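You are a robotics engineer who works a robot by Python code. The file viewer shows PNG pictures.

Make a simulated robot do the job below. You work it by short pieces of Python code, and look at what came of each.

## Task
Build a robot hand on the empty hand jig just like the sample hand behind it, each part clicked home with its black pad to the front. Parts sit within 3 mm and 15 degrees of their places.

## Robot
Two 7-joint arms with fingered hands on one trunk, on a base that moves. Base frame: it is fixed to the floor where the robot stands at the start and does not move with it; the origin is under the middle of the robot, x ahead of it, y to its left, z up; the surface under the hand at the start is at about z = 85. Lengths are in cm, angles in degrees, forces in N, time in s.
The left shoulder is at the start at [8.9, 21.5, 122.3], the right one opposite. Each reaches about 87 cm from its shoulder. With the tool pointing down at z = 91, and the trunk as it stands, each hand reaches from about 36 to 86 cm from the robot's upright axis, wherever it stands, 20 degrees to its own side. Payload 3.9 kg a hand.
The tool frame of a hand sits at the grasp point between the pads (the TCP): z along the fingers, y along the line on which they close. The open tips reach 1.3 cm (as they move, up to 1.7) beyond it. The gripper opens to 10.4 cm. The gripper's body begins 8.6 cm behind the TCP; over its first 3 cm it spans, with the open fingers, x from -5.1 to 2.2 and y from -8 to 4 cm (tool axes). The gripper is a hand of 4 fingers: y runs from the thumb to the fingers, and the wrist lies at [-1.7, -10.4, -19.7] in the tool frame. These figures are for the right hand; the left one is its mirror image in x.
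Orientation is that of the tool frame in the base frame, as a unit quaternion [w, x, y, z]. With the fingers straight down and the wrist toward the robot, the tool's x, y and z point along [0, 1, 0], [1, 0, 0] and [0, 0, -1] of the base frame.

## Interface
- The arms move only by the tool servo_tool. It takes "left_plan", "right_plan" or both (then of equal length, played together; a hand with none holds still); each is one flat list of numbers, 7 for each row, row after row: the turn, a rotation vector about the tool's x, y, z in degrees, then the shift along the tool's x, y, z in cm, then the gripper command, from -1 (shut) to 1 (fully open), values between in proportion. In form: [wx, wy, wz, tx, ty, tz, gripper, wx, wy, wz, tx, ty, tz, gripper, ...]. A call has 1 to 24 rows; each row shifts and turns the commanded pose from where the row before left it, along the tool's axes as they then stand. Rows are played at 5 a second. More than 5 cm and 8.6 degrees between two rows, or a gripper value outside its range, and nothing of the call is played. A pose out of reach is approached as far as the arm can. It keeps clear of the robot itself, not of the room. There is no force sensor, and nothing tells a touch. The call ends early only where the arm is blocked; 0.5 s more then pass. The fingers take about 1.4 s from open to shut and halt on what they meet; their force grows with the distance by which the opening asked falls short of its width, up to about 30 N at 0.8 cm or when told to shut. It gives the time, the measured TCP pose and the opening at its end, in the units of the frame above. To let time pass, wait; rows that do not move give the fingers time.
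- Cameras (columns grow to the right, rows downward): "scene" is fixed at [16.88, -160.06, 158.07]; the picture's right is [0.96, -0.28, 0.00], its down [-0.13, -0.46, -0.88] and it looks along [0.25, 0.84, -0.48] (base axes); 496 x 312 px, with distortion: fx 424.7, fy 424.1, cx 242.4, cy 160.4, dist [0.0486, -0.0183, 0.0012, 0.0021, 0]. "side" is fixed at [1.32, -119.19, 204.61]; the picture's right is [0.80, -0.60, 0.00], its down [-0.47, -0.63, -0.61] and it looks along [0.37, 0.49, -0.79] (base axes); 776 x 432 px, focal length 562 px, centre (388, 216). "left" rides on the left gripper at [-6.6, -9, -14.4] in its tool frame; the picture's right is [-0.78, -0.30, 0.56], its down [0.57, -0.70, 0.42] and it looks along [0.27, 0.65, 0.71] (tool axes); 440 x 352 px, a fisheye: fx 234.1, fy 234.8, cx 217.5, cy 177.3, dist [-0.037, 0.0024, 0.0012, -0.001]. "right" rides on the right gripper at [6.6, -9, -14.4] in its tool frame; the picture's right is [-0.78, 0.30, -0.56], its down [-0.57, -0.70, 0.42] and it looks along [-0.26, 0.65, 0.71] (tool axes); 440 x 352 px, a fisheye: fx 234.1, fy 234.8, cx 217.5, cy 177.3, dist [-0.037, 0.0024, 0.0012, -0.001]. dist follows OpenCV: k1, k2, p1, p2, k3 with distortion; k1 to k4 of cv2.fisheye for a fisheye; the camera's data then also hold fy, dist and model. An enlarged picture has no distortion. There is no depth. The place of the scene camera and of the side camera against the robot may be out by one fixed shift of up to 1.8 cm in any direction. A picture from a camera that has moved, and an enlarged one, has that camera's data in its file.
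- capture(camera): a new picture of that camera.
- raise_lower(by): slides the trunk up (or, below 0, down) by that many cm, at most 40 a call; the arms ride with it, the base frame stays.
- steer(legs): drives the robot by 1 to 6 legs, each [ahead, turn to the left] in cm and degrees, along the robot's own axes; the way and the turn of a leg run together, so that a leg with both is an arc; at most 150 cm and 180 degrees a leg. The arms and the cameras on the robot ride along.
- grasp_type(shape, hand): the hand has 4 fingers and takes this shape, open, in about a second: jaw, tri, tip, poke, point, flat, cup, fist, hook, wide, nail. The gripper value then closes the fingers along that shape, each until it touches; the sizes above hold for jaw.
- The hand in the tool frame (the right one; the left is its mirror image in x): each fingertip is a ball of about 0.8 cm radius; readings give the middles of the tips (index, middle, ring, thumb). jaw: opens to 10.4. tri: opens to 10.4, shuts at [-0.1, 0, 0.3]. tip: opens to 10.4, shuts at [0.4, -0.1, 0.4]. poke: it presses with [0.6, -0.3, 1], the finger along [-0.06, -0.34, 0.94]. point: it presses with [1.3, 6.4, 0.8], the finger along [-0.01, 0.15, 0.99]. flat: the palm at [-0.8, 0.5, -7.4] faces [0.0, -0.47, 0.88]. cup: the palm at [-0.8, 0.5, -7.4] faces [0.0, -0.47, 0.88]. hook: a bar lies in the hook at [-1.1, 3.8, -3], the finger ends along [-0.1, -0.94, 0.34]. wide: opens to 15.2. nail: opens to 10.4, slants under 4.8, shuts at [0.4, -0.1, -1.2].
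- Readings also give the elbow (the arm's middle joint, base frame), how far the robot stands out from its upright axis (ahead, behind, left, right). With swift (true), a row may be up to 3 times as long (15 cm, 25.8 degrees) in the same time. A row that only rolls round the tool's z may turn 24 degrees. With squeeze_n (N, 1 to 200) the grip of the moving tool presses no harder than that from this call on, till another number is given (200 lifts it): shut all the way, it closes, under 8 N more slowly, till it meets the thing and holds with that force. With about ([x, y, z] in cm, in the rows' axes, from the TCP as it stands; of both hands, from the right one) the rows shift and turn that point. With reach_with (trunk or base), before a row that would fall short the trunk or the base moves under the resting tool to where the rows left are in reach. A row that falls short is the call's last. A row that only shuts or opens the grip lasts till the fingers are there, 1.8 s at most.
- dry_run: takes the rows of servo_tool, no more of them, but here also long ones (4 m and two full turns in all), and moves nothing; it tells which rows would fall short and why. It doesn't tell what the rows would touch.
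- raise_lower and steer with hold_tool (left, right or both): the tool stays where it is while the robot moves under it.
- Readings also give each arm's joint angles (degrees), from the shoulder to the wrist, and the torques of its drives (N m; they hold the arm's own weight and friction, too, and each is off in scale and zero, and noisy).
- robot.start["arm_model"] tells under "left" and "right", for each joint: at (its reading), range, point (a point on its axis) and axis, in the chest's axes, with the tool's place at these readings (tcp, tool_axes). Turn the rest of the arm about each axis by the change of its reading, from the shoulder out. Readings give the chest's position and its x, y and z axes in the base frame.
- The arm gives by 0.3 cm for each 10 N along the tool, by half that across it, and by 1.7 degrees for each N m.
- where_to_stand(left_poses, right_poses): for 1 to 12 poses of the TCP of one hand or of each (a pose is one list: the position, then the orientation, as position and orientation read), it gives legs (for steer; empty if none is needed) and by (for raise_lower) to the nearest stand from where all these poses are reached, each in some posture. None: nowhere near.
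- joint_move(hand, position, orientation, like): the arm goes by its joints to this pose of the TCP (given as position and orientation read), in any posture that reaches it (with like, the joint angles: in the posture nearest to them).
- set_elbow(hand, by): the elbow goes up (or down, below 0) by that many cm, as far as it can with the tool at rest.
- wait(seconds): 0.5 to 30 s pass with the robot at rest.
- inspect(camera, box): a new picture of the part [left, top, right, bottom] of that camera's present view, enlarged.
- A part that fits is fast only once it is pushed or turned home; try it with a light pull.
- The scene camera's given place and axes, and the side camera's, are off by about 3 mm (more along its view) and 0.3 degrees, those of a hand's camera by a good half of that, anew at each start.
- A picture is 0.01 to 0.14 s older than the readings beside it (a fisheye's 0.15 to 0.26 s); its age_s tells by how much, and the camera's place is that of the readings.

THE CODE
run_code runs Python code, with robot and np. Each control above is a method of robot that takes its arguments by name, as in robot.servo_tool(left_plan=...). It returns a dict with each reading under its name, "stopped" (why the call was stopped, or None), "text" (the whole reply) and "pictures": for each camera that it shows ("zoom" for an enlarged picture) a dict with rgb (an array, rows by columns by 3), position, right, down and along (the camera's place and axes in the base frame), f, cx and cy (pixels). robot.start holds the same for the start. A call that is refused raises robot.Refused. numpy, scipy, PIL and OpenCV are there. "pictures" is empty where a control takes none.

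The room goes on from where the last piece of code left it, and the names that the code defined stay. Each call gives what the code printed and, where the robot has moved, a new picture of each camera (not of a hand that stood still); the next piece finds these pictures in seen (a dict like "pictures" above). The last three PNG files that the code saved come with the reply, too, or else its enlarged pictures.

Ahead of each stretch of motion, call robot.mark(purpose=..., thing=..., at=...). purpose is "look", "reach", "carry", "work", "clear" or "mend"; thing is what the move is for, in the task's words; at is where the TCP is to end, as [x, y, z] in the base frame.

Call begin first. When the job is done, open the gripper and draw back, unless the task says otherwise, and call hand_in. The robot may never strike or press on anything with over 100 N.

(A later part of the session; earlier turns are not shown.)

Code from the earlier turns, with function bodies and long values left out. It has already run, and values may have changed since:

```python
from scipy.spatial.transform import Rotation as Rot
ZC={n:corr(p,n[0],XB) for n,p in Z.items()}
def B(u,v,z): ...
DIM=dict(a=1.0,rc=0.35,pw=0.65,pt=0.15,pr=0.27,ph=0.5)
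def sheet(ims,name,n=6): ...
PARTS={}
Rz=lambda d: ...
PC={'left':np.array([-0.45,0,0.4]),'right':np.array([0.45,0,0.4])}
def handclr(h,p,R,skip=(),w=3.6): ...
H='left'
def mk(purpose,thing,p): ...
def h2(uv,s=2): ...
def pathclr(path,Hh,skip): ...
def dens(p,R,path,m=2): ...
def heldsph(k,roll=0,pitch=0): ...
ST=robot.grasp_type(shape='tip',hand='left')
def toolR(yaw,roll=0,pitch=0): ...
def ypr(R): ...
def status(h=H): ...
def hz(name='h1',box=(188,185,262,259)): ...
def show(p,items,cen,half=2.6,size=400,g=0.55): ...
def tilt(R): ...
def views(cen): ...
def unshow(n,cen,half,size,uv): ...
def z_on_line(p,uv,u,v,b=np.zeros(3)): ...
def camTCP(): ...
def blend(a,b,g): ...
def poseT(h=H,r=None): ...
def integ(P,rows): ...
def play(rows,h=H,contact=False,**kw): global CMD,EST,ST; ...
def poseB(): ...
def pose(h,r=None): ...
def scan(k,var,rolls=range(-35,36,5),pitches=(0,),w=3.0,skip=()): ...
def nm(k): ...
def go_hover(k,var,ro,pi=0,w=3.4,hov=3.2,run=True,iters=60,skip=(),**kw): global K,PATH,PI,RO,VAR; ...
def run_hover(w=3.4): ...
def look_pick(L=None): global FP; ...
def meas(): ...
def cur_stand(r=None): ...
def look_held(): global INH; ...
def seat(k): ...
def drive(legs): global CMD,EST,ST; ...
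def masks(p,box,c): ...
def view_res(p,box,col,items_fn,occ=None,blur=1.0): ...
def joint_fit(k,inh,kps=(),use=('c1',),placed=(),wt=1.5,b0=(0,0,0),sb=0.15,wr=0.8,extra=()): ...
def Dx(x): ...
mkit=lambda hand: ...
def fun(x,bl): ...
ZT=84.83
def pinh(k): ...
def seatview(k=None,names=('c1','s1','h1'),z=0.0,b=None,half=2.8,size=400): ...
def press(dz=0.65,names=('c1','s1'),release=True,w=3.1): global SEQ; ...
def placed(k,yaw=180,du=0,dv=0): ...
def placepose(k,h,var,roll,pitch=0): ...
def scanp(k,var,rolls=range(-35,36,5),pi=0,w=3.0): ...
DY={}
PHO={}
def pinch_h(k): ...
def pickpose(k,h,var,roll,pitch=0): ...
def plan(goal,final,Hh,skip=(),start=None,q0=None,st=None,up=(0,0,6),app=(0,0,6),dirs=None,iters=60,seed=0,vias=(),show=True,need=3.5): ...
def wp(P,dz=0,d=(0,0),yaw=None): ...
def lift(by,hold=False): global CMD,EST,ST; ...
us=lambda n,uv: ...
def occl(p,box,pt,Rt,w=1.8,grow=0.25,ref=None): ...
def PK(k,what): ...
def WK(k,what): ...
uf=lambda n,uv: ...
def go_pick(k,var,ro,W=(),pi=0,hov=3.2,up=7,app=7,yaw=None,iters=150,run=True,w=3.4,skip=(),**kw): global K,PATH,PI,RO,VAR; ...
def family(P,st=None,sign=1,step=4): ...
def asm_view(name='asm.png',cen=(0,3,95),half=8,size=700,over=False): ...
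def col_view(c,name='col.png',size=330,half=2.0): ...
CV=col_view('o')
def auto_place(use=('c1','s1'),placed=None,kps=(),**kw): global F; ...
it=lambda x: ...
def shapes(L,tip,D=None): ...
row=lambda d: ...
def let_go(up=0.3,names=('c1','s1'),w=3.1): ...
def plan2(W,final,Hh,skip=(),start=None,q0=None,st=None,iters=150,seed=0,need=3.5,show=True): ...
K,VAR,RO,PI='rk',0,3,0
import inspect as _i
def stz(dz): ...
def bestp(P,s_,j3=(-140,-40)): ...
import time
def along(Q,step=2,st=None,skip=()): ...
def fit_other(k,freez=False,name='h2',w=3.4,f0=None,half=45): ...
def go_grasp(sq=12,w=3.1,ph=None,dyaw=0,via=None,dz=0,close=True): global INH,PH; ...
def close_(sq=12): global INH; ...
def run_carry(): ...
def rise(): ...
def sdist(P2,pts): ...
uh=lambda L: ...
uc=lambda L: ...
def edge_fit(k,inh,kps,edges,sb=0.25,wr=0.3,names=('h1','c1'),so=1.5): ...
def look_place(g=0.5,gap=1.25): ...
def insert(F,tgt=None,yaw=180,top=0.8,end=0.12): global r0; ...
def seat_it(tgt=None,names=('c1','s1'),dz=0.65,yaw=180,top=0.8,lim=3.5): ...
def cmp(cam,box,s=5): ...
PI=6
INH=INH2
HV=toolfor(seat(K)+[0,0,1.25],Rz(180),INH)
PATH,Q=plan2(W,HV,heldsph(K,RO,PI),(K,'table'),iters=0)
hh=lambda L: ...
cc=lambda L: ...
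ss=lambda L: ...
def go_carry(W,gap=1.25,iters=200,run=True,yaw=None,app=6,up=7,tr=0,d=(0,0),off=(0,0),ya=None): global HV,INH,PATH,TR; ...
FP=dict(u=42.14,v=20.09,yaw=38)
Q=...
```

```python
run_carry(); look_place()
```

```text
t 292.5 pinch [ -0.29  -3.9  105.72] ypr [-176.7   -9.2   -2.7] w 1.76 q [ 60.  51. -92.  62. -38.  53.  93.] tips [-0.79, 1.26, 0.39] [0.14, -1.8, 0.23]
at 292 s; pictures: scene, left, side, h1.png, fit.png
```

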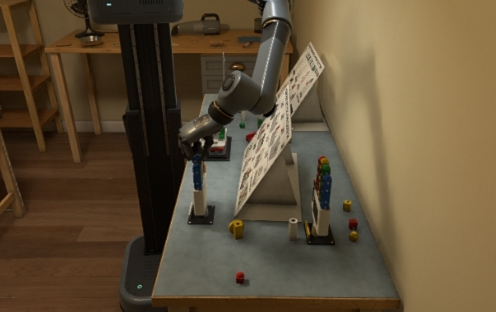

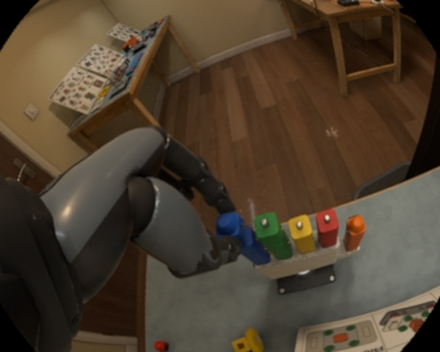

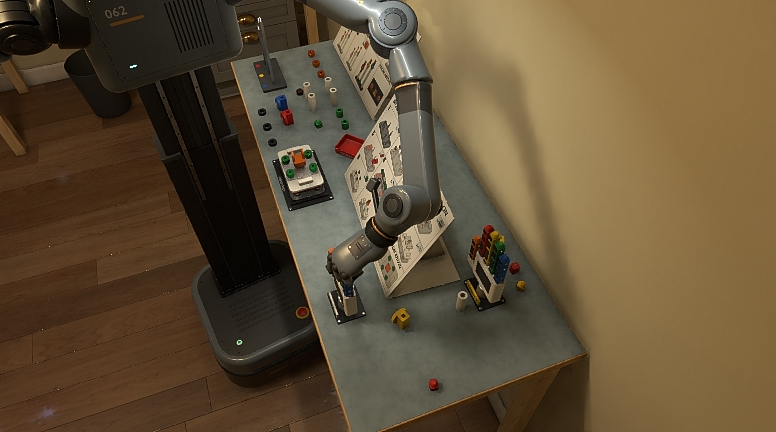

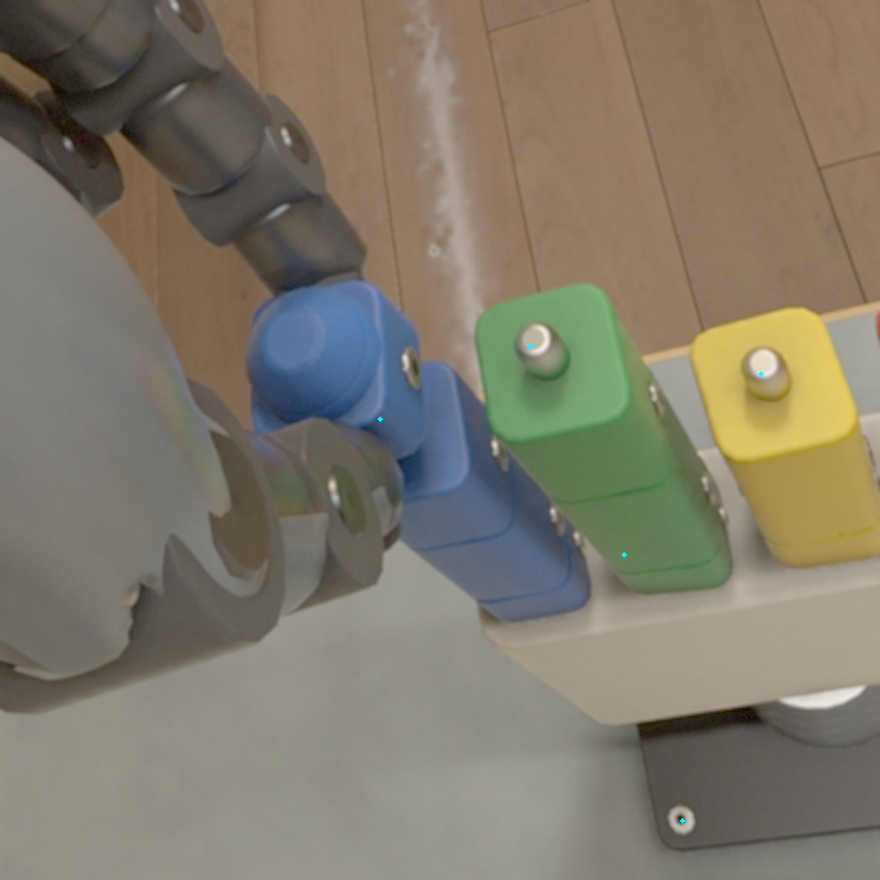

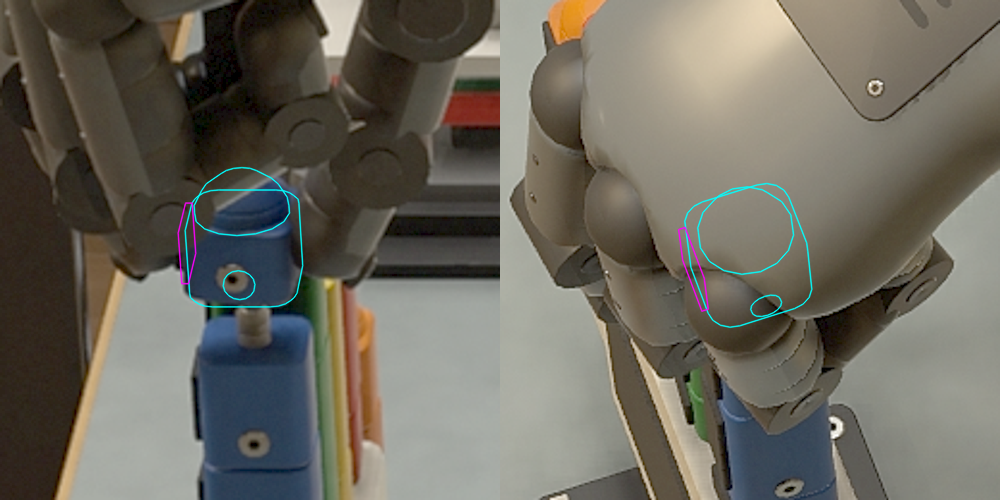

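```python
F=edge_fit(K,INH,[('h1',WK('gm','top'),h2((537,338))),('h1',WK('gm','rivL'),h2((656,400))),('h1',WK('bm','rivL'),h2((500,453))),('h1',WK('bl','rivL'),h2((557,520))),('h1',PK(K,'rivL'),h2((411,367))),
 ('c1',PK(K,'rivR'),us('c1',(232,280))),('c1',WK('bm','rivR'),us('c1',(254,444)))],
 [('h1',None,'body',hh([(360,281),(395,305),(422,400),(419,448),(402,460),(253,412)])),('h1','bm','body',hh([(437,362),(468,388),(410,545)])),('h1','gm','body',hh([(530,296),(585,284),(477,340),(485,400)])),
  ('c1',None,'body',cc([(188,280),(297,275),(215,305),(275,306)])),('c1','bm','body',cc([(200,400),(315,400),(220,317),(290,317)]))])
```

```text
part-seat [-0.08 -0.18  1.18] yaw,tilt u,v [178.2  -0.9   3.3] bias [0.02 0.1  0.16] px [-0.6  0.1  0.   0.   0.3  0. ] cost 44.5 res [-1.5, 1.0, 2.1, 0.5, 0.6, -0.4, 1.4, -1.6, 2.2, 1.3, 1.3, 1.2, -0.6, -0.0, 0.5, 0.8, -0.7, 1.5, 1.8, -0.7, -0.7, -1.1, 0.0, 0.7, 1.1, -1.6, -1.4, -1.2, -0.8, 0.2, 1.1, 0.4, 0.5, 0.2, -0.4]
at 292 s; pictures: fit.png
```

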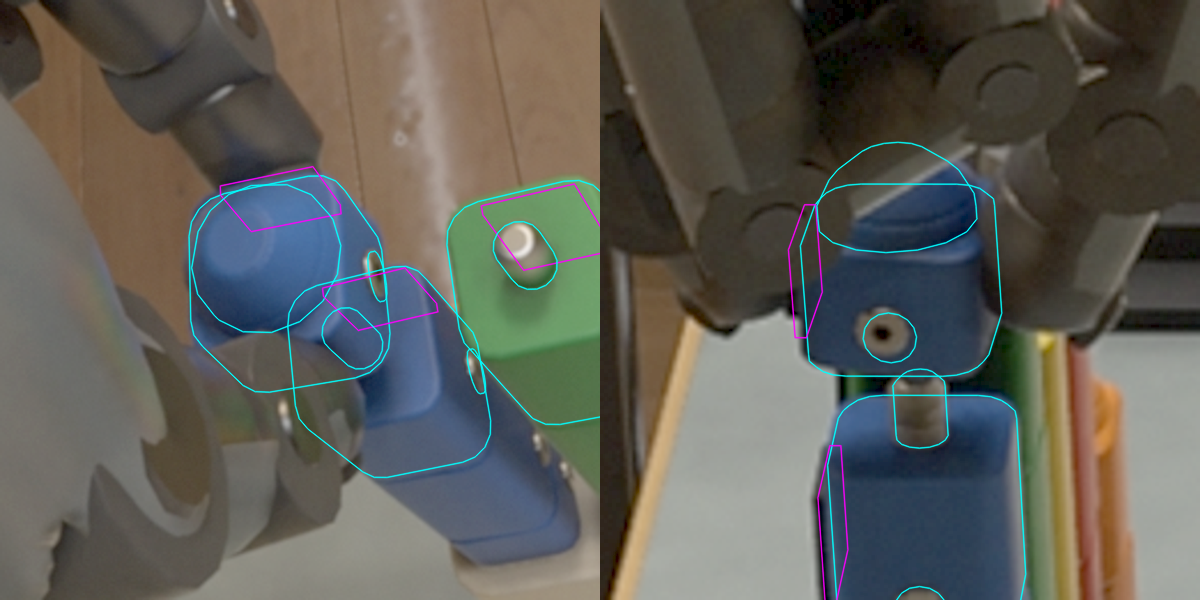

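```python
F['o']=F['o']+[-0.055,-0.02,0]; seat_it(names=('c1','h1'))
```

```text
hand at seat (np.float64(0.7763920177437), 'col_g')
t 293.8 pinch [ -0.13  -3.75 104.66] ypr [-174.7  -12.6   -3.4] w 1.77 q [ 60.  49. -92.  58. -36.  55.  94.] tips [-0.79, 1.26, 0.39] [-0.12, -1.79, 0.2]
force [-1.18 -2.16 -7.83]
resistance: not pressing
at 294 s; pictures: scene, left, side, fit.png
```

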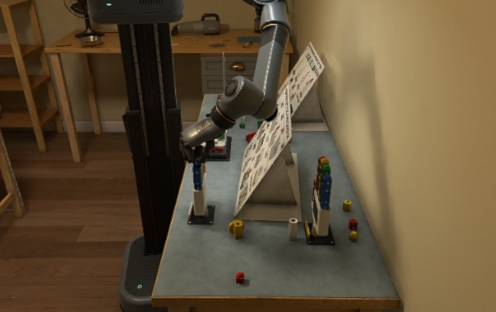

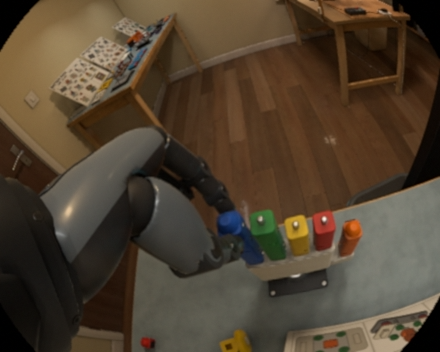

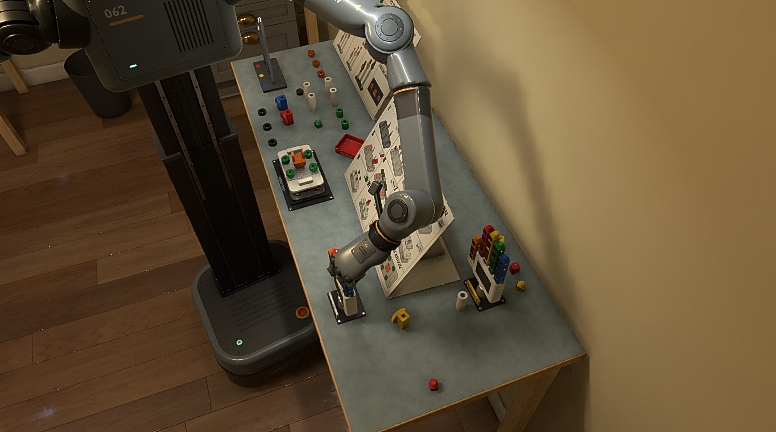

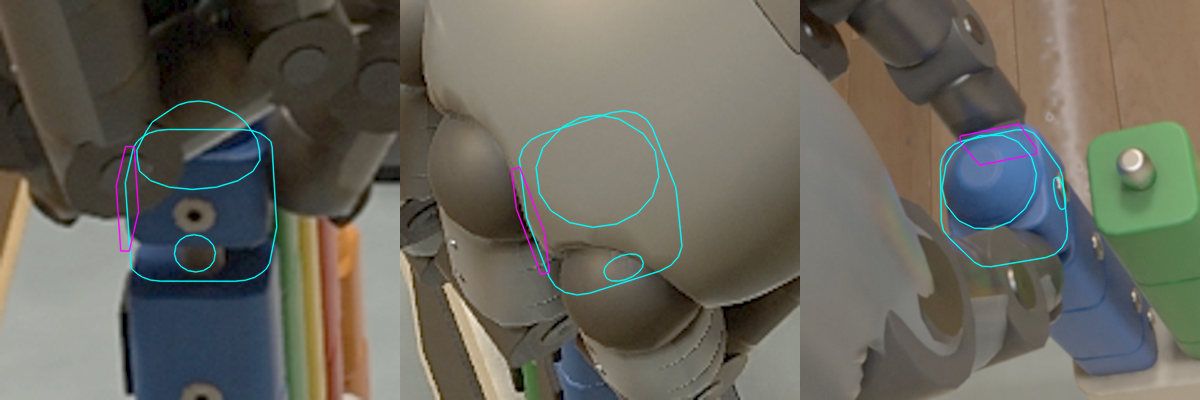

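```python
def close_view(gap=0.7,half=2.6,size=700,names=('h1','c1'),g=0.5):
    global CV
    views(seat(K)+[0,0,1]); hz('h1',(190,185,290,275)); c=B(*seat(K))+[0,0,gap+0.3]; CV=(c,half,size)
    sheet([show(ZC[n],[],c,half*(1.25 if n=='h1' else 1),size,g=g) for n in names],'fit.png',len(names))
def cv(n,L,i): return [unshow(n,CV[0],CV[1]*(1.25 if n=='h1' else 1),CV[2],(q[0]-i*CV[2],q[1])) for q in L]
close_view(0.3)
```

```text
at 294 s; pictures: fit.png
```

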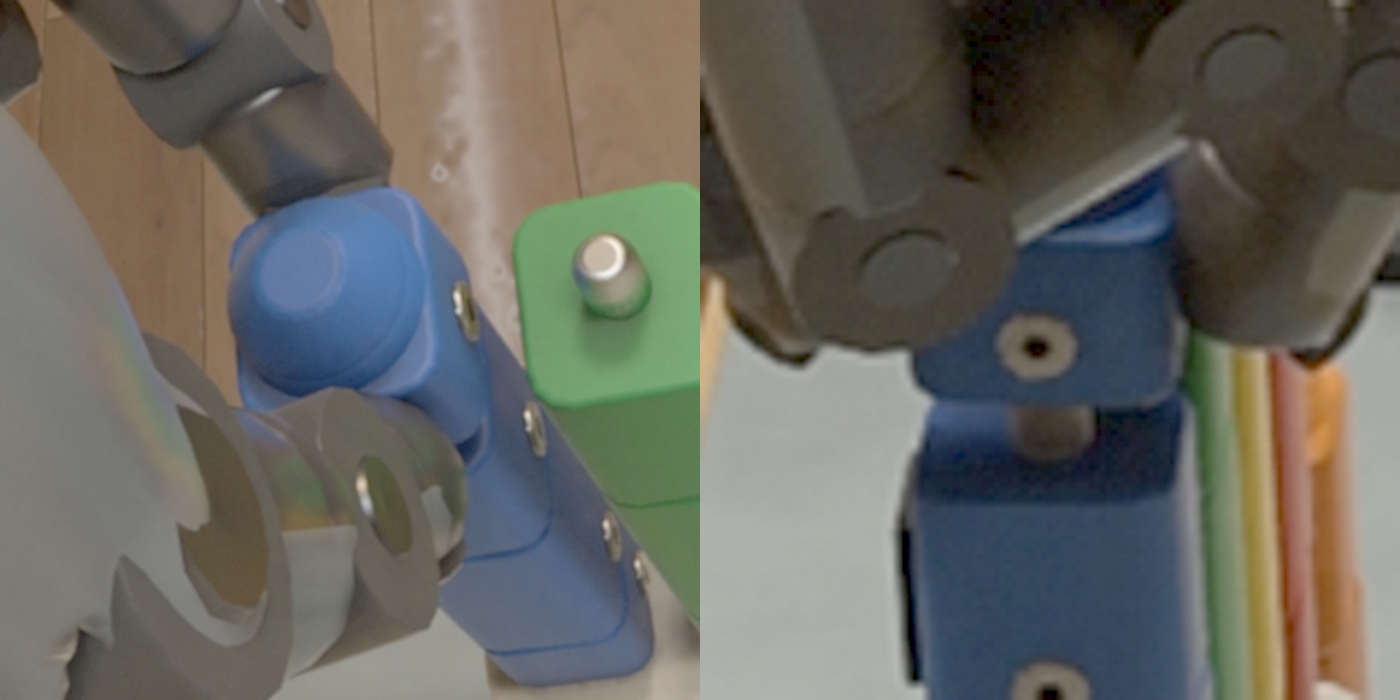

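```python
H1=lambda L:cv('h1',L,0); C1=lambda L:cv('c1',L,1)
F2=edge_fit(K,INH,[('h1',WK('gm','top'),H1([(603,256)])[0]),('h1',WK('bm','rivL'),H1([(535,428)])[0]),('h1',WK('bl','rivL'),H1([(610,536)])[0]),('h1',WK('bk','rivL'),H1([(640,572)])[0]),('h1',PK(K,'rivL'),H1([(464,311)])[0]),('h1',('p',(0,0,2.2)),H1([(302,268)])[0]),
 ('c1',PK(K,'rivR'),C1([(1037,346)])[0]),('c1',WK('bm','rivR'),C1([(1050,695)])[0])],
 [('h1',None,'body',H1([(380,186),(410,196),(465,265),(488,400),(478,435),(240,385),(233,245)])),('h1','bm','body',H1([(520,362),(445,598)])),('h1','gm','body',H1([(560,203),(670,183),(513,260),(528,380)])),
  ('c1',None,'body',C1([(912,365),(960,402),(1140,405),(1182,350)])),('c1','bm','body',C1([(918,520),(928,680),(1203,520),(1210,680)]))],wr=0.05)
```

```text
part-seat [-0.04  0.08  0.57] yaw,tilt u,v [-173.3    2.1    2.3] bias [ 0.16  0.14 -0.05] px [-0.2 -0.5  0.   0.   2.6  0.7] cost 340.9 res [0.7, 3.4, 1.9, 3.4, 2.5, 2.0, 2.8, 4.1, 2.1, 0.2, 1.1, 0.7, 2.0, 1.0, 0.6, -1.5, 0.1, -1.5, 1.1, -2.6, 1.0, -3.5, -2.2, -1.6, 14.2, 1.2, 1.3, -2.4, -3.8, -0.4, -1.3, 0.3, 0.0, -0.2, -0.0, -0.0, 1.9]
at 294 s; pictures: fit.png
```

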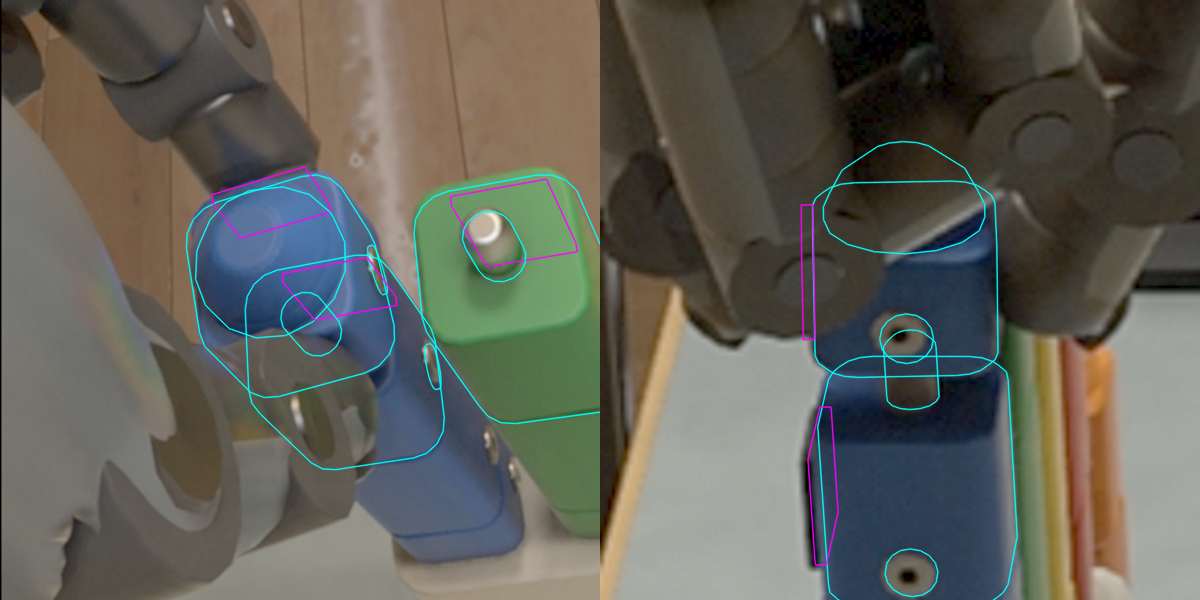

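```python
KP=[('h1',WK('gm','top'),H1([(603,256)])[0]),('h1',WK('bm','rivL'),H1([(535,428)])[0]),('h1',WK('bl','rivL'),H1([(610,536)])[0]),('h1',WK('bk','rivL'),H1([(640,572)])[0]),('h1',PK(K,'rivL'),H1([(464,311)])[0]),('h1',('p',(0,0,2.2)),H1([(302,268)])[0]),
 ('c1',PK(K,'rivR'),C1([(1037,346)])[0]),('c1',WK('bm','rivR'),C1([(1050,695)])[0])]
ED=[('h1',None,'body',H1([(380,186),(410,196),(465,265),(488,400),(478,435),(240,385),(233,245)])),('h1','bm','body',H1([(520,362)])),('h1','bl','body',H1([(445,598)])),('h1','gm','body',H1([(560,203),(670,183),(513,260),(528,380)])),
  ('c1',None,'body',C1([(912,365),(960,402),(1140,405),(1182,350)])),('c1','bm','body',C1([(918,520),(928,680),(1203,520),(1210,680)]))]
F2=edge_fit(K,INH,KP,ED,wr=0.05); print(DIM); print(F['o']-seat(K))
```

```text
part-seat [0.01 0.12 0.64] yaw,tilt u,v [-176.6    2.8    0.5] bias [-0.01  0.09 -0.26] px [-0.4  0.3  0.   0.   0.3  0.8] cost 77.4 res [-0.5, -0.0, 1.3, -0.6, 1.6, -2.2, 1.8, -0.1, 3.1, 0.0, -0.1, 0.0, 1.7, 0.7, 0.4, -0.5, 1.8, -0.7, -0.1, 0.0, 4.5, -1.0, 0.6, -0.9, -4.0, 0.6, 0.9, -0.8, -0.8, 0.1, -0.1, 0.2, -0.9, -0.6, -0.4, 0.2, 1.8]
{'a': 0.965, 'rc': 0.45, 'pw': 0.57, 'pt': 0.12, 'pr': 0.28, 'ph': 0.62, 'rh': 0.5, 'gap': 0.09, 'p0': 0.35, 'p1': 0.45, 'e': 0.08}
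[-0.14 -0.2   1.18]
at 294 s; pictures: fit.png
```

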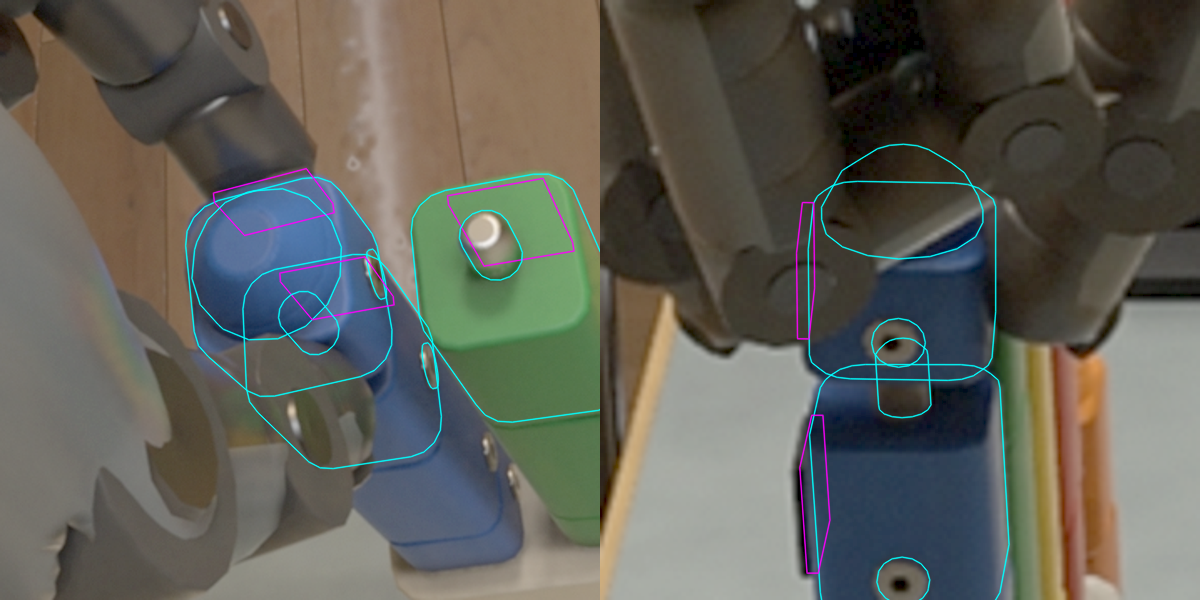

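```python
def shift_rows(ds):
    R=poseT()[1]; return np.array([np.r_[0,0,0,R.T@np.array(d,float),-1] for d in ds])
mk('mend',nm(K),poseT()[0]+[0,-0.12,0])
play(shift_rows([(0,0,0.55),(-0.01,-0.13,0)]),contact=True); status(); rp=ST; close_view(0.3)
```

```text
t 294.6 pinch [ -0.14  -3.88 105.21] ypr [-174.7  -12.6   -3.4] w 1.73 q [ 60.  49. -92.  58. -36.  55.  94.] tips [-0.79, 1.26, 0.39] [-0.01, -1.78, 0.28]
at 295 s; pictures: scene, side, fit.png
```

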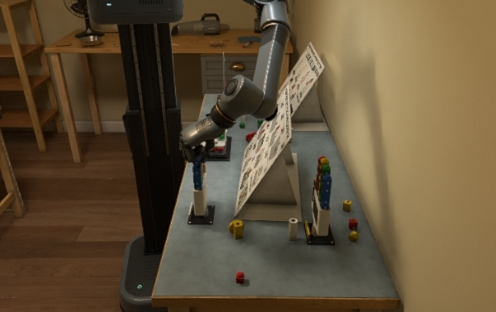

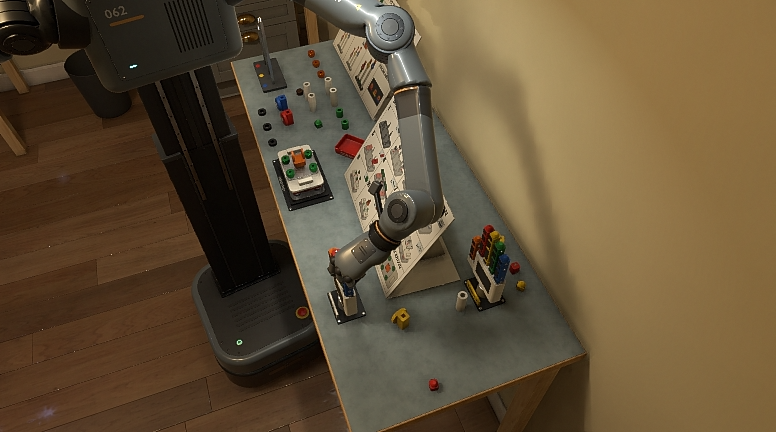

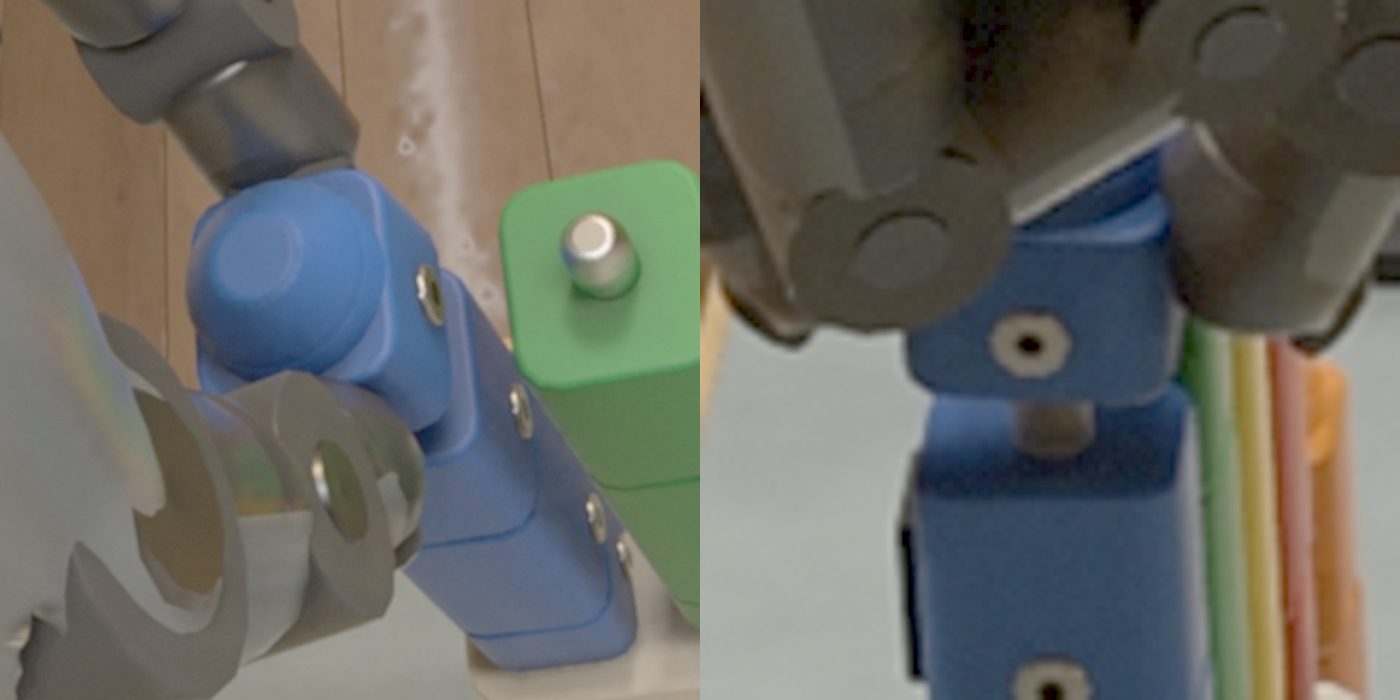

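```python
KP=[('h1',WK('gm','top'),H1([(591,235)])[0]),('h1',WK('bm','rivL'),H1([(520,409)])[0]),('h1',WK('bl','rivL'),H1([(596,517)])[0]),('h1',WK('bk','rivL'),H1([(625,551)])[0]),('h1',PK(K,'rivL'),H1([(430,294)])[0]),('h1',('p',(0,0,2.2)),H1([(255,255)])[0]),
 ('c1',PK(K,'rivR'),C1([(1029,343)])[0]),('c1',WK('bm','rivR'),C1([(1052,692)])[0])]
ED=[('h1',None,'body',H1([(340,169),(372,177),(430,245),(451,385),(442,418),(200,372),(193,235)])),('h1','bm','body',H1([(450,273),(500,340)])),('h1','bl','body',H1([(440,605)])),('h1','gm','body',H1([(550,181),(660,161),(500,240),(515,365)])),
  ('c1',None,'body',C1([(906,360),(955,399),(1130,402),(1176,350)])),('c1','bm','body',C1([(918,520),(928,680),(1203,520),(1210,680)]))]
F3=edge_fit(K,F2['inh'],KP,ED,wr=0.05)
```

```text
part-seat [ 0.01 -0.01  0.72] yaw,tilt u,v [-178.8    4.1   -2. ] bias [-0.03  0.08  0.17] px [-0.5 -0.7  0.   0.  -0.   0.8] cost 59.9 res [-0.7, 0.2, 0.8, -0.3, 0.3, -1.2, 0.9, 2.1, 2.4, 0.2, 0.7, -0.2, 1.9, 1.2, -0.2, -1.1, 1.3, -0.1, -1.3, -0.3, 4.3, -1.3, -0.6, -0.7, -1.1, -0.6, 0.8, 1.3, -1.4, -0.3, 0.4, 0.5, -0.7, -1.3, -0.6, -0.4, 0.3, 2.2]
at 295 s; pictures: fit.png
```

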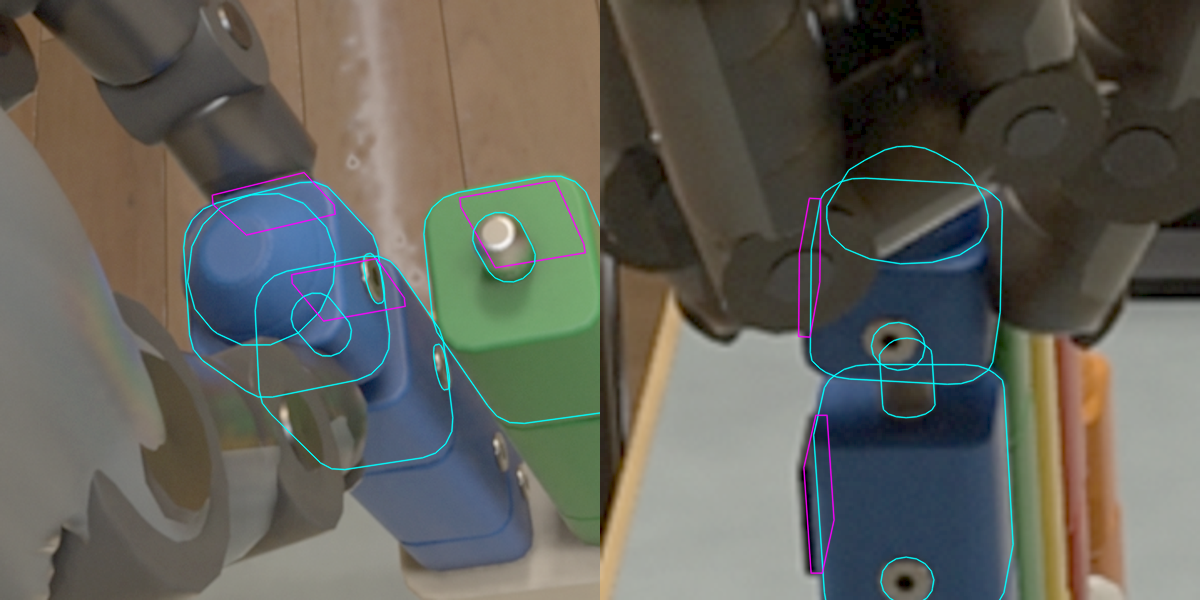

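```python
F=dict(F3); F['o']=seat(K)+[-0.055,-0.01,0.69]
dR=Rot.from_rotvec(0.45*Rot.from_matrix(F3['R']@Rz(180).T).as_rotvec()).as_matrix(); F['R']=dR@Rz(180); print(tilt(F['R']))
seat_it(names=('c1','h1'),top=0.7)
```

```text
[-179.5    1.8   -0.9]
hand at seat (np.float64(0.8924985415067905), 'col_g')
t 295.8 pinch [ -0.11  -3.86 104.64] ypr [-175.2  -11.5   -1.6] w 1.73 q [ 60.  49. -93.  59. -38.  54.  95.] tips [-0.79, 1.26, 0.39] [-0.01, -1.78, 0.28]
force [ 0.37 -0.   -2.96]
press force [-0.91 -0.87 -6.08] [-0.79, 1.26, 0.39] [-0.01, -1.78, 0.28]
t 298.4 pinch [ -0.09  -3.85 104.34] ypr [-175.3  -11.5   -1.7] w 3.12 q [ 60.  48. -93.  58. -38.  54.  94.] tips [-0.96, 2.32, 0.47] [0.05, -2.49, 0.29]
at 298 s; pictures: scene, left, side, fit.png
```

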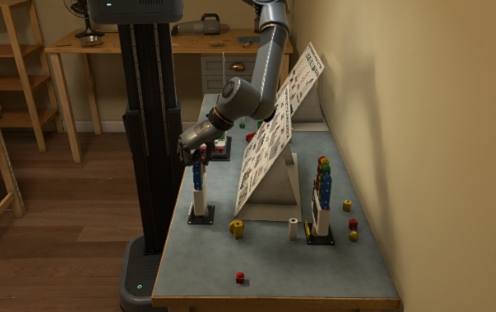

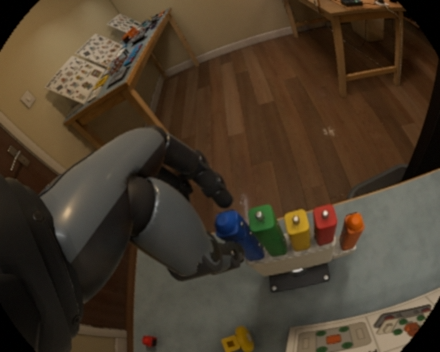

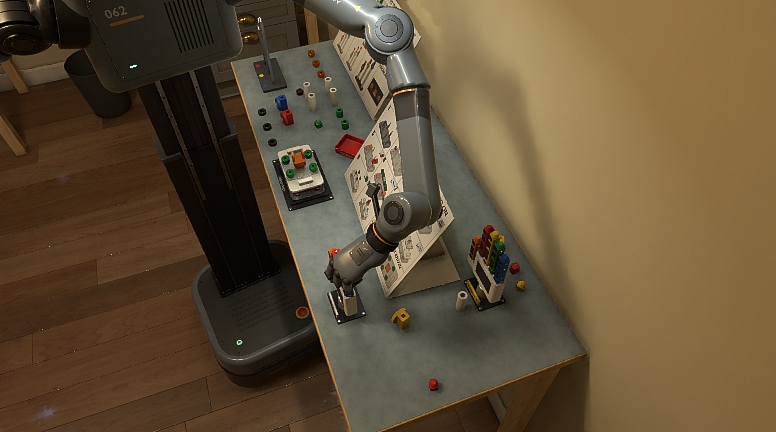

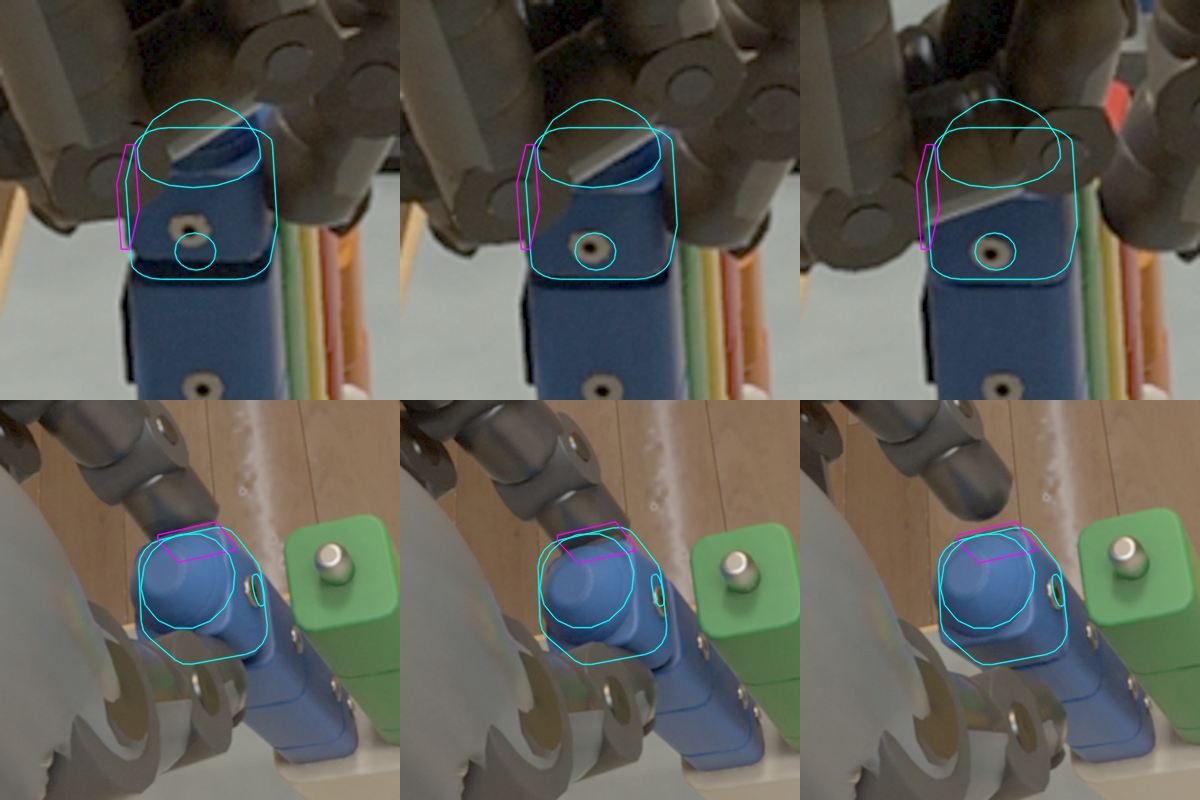

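```python
close_view(-1.5,half=3.2)
```

```text
at 298 s; pictures: fit.png
```

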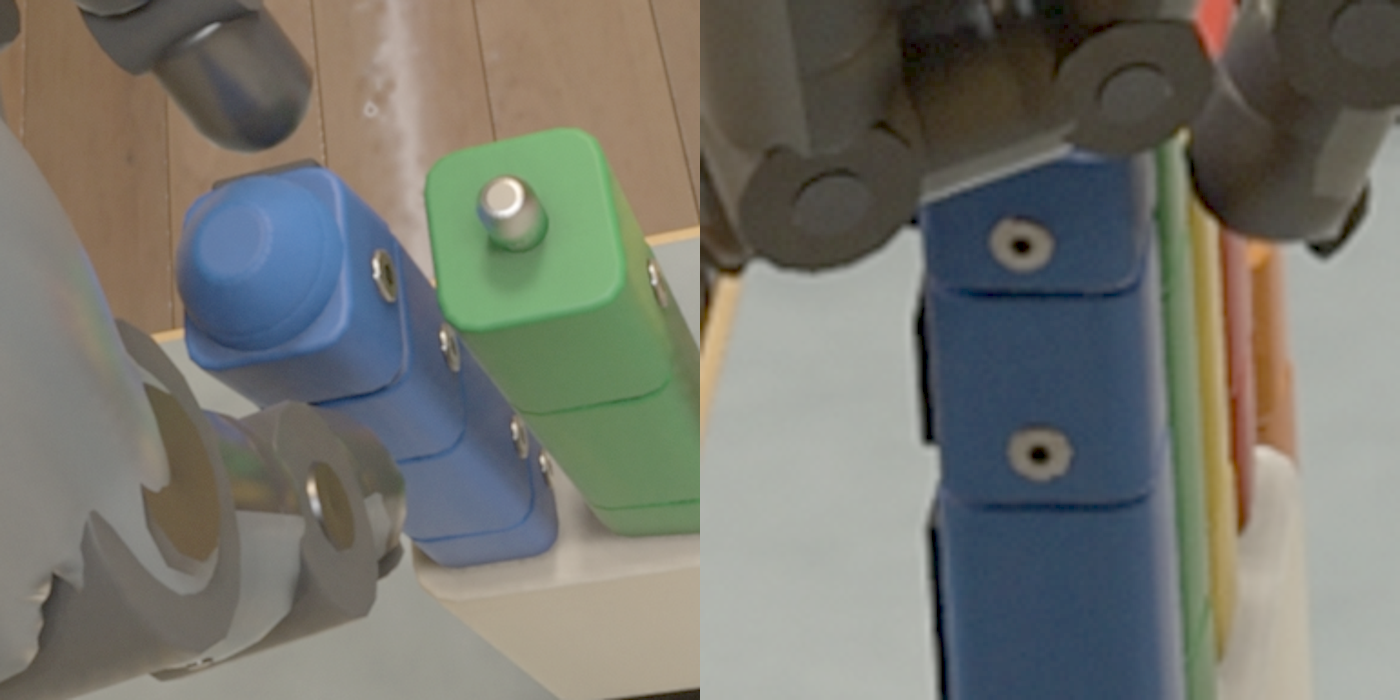

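```python
placed('bt',176)
for k in('rm','ym','yt','rt','gt'): DY[k]=4
PHO['rm']=1.75; PHO['ym']=2.1; PHO['yt']=1.1; PHO['rt']=1.1; PHO['gt']=1.1
for k in('rm','ym','yt'):
    for v in range(4): scan(k,v,range(-40,41,10),w=2.8)
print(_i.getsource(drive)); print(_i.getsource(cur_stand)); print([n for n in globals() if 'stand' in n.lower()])
```

```text
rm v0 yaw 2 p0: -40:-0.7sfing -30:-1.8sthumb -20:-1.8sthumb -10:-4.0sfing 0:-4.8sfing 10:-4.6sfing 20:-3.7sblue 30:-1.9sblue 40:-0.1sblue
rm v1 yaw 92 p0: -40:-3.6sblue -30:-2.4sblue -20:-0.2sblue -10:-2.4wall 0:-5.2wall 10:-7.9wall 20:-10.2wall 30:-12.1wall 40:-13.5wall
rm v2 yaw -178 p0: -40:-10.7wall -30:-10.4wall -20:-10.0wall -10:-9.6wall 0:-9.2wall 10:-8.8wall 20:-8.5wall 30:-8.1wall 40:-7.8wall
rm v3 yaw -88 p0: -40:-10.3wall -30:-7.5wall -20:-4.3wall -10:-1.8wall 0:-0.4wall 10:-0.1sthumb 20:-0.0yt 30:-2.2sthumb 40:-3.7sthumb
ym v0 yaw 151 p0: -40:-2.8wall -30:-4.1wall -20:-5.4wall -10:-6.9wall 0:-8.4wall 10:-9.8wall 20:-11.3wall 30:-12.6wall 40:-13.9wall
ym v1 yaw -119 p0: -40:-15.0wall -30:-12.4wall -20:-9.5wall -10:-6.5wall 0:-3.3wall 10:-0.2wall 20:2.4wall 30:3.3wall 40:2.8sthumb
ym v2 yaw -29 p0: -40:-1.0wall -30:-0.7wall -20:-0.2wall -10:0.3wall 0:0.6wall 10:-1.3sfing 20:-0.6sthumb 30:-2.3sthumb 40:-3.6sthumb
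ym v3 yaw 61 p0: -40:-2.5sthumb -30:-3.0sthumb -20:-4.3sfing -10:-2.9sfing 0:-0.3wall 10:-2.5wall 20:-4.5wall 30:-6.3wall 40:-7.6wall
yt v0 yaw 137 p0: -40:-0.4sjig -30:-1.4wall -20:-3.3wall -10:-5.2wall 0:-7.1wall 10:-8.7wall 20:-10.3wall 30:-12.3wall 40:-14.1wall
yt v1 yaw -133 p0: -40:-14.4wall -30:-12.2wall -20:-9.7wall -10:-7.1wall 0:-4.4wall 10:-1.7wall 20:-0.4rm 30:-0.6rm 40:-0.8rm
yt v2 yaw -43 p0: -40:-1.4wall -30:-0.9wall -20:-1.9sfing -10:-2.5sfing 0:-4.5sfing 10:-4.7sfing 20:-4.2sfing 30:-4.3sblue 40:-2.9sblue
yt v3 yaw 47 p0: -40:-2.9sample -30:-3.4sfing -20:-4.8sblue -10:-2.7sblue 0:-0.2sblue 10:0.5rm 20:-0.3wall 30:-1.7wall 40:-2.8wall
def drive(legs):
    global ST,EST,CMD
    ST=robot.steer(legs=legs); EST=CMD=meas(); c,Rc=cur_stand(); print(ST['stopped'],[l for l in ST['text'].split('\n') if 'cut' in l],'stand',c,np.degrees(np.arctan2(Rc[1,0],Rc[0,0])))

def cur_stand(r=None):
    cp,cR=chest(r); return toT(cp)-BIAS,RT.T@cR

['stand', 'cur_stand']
at 298 s; pictures: none, as the robot has not moved
```

```python
def gp(k,yaw,ro,pi,ph=None):
    f=PARTS[k]; R=toolR(yaw,ro,pi); return np.array([f['u'],f['v'],ZT+(ph or pinch_h(k))])-R@PC[H],R
def survey(k,skip=(),yaws=range(-130,131,10),w=2.8,ros=range(-35,36,5),pis=range(-15,16,5)):
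    for y in yaws:
        L=[(handclr(H,*gp(k,y,ro,pi),skip=(k,'table')+tuple(skip),w=w),ro,pi) for ro in ros for pi in pis]
        L.sort(key=lambda t:-(min(t[0][0],2.0)-0.004*abs(t[1])-0.012*abs(t[2])))
        rel_=(y-PARTS[k]['yaw']-4+45)%90-45; var=int(round((y-PARTS[k]['yaw']-4-rel_)/90))%4
        if L[0][0][0]>0.2: print(k,'yaw',y,'v%d%+.0f'%(var,rel_),' | '.join('%.1f %s r%d p%d'%(t[0][0],t[0][1],t[1],t[2]) for t in L[:3]))
t0=time.time(); survey('rm'); print(time.time()-t0)
```

```text
rm yaw -130 v2+44 1.1 yt r35 p-5 | 1.1 yt r35 p0 | 1.1 yt r30 p-5
rm yaw -120 v3-36 0.9 yt r30 p-15 | 0.9 yt r25 p-15 | 0.8 yt r35 p-10
rm yaw -110 v3-26 0.6 yt r15 p-15 | 0.7 yt r20 p-15 | 0.7 yt r25 p-15
rm yaw -100 v3-16 0.6 yt r10 p-15 | 0.6 yt r15 p-15 | 0.6 yt r20 p-15
rm yaw -90 v3-6 0.6 yt r10 p-15 | 0.6 yt r15 p-15 | 0.6 yt r20 p-15
rm yaw -80 v3+4 0.8 yt r10 p-15 | 0.8 yt r15 p-15 | 0.6 yt r10 p-10
rm yaw -70 v3+14 0.9 sthumb r10 p-15 | 0.4 sthumb r5 p-15 | 0.3 sthumb r15 p0
rm yaw -60 v3+24 0.4 sthumb r5 p-15 | 0.1 sfing r10 p0 | 0.2 sthumb r5 p-10
rm yaw -40 v3+44 0.2 wall r-15 p-15 | 0.1 sfing r-10 p-15 | -0.1 wall r-15 p-10
rm yaw -30 v0-36 0.4 wall r-25 p-15 | 0.1 sfing r-20 p-15 | 0.0 wall r-25 p-10
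rm yaw -20 v0-26 0.6 sthumb r-30 p-15 | 0.4 wall r-35 p-10 | 0.4 sfing r-30 p-10
rm yaw -10 v0-16 0.4 sfing r-35 p-15 | 0.1 wall r-35 p0 | 0.1 sfing r-35 p-10
rm yaw 20 v0+14 0.3 wall r35 p-5 | 0.1 wall r30 p0 | 0.2 sample r35 p-10
rm yaw 30 v0+24 0.6 wall r25 p-5 | 0.4 sblue r20 p0 | 0.5 wall r30 p-5
rm yaw 40 v0+34 0.7 yt r15 p0 | 0.8 wall r0 p15 | 0.5 wall r20 p0
rm yaw 50 v0+44 0.7 sblue r5 p5 | 0.6 yt r10 p0 | 0.3 yt r10 p-5
rm yaw 60 v1-36 0.2 yt r5 p-5 | 0.1 wall r0 p5 | -0.0 yt r5 p-10
14.568538665771484
at 298 s; pictures: none, as the robot has not moved
```

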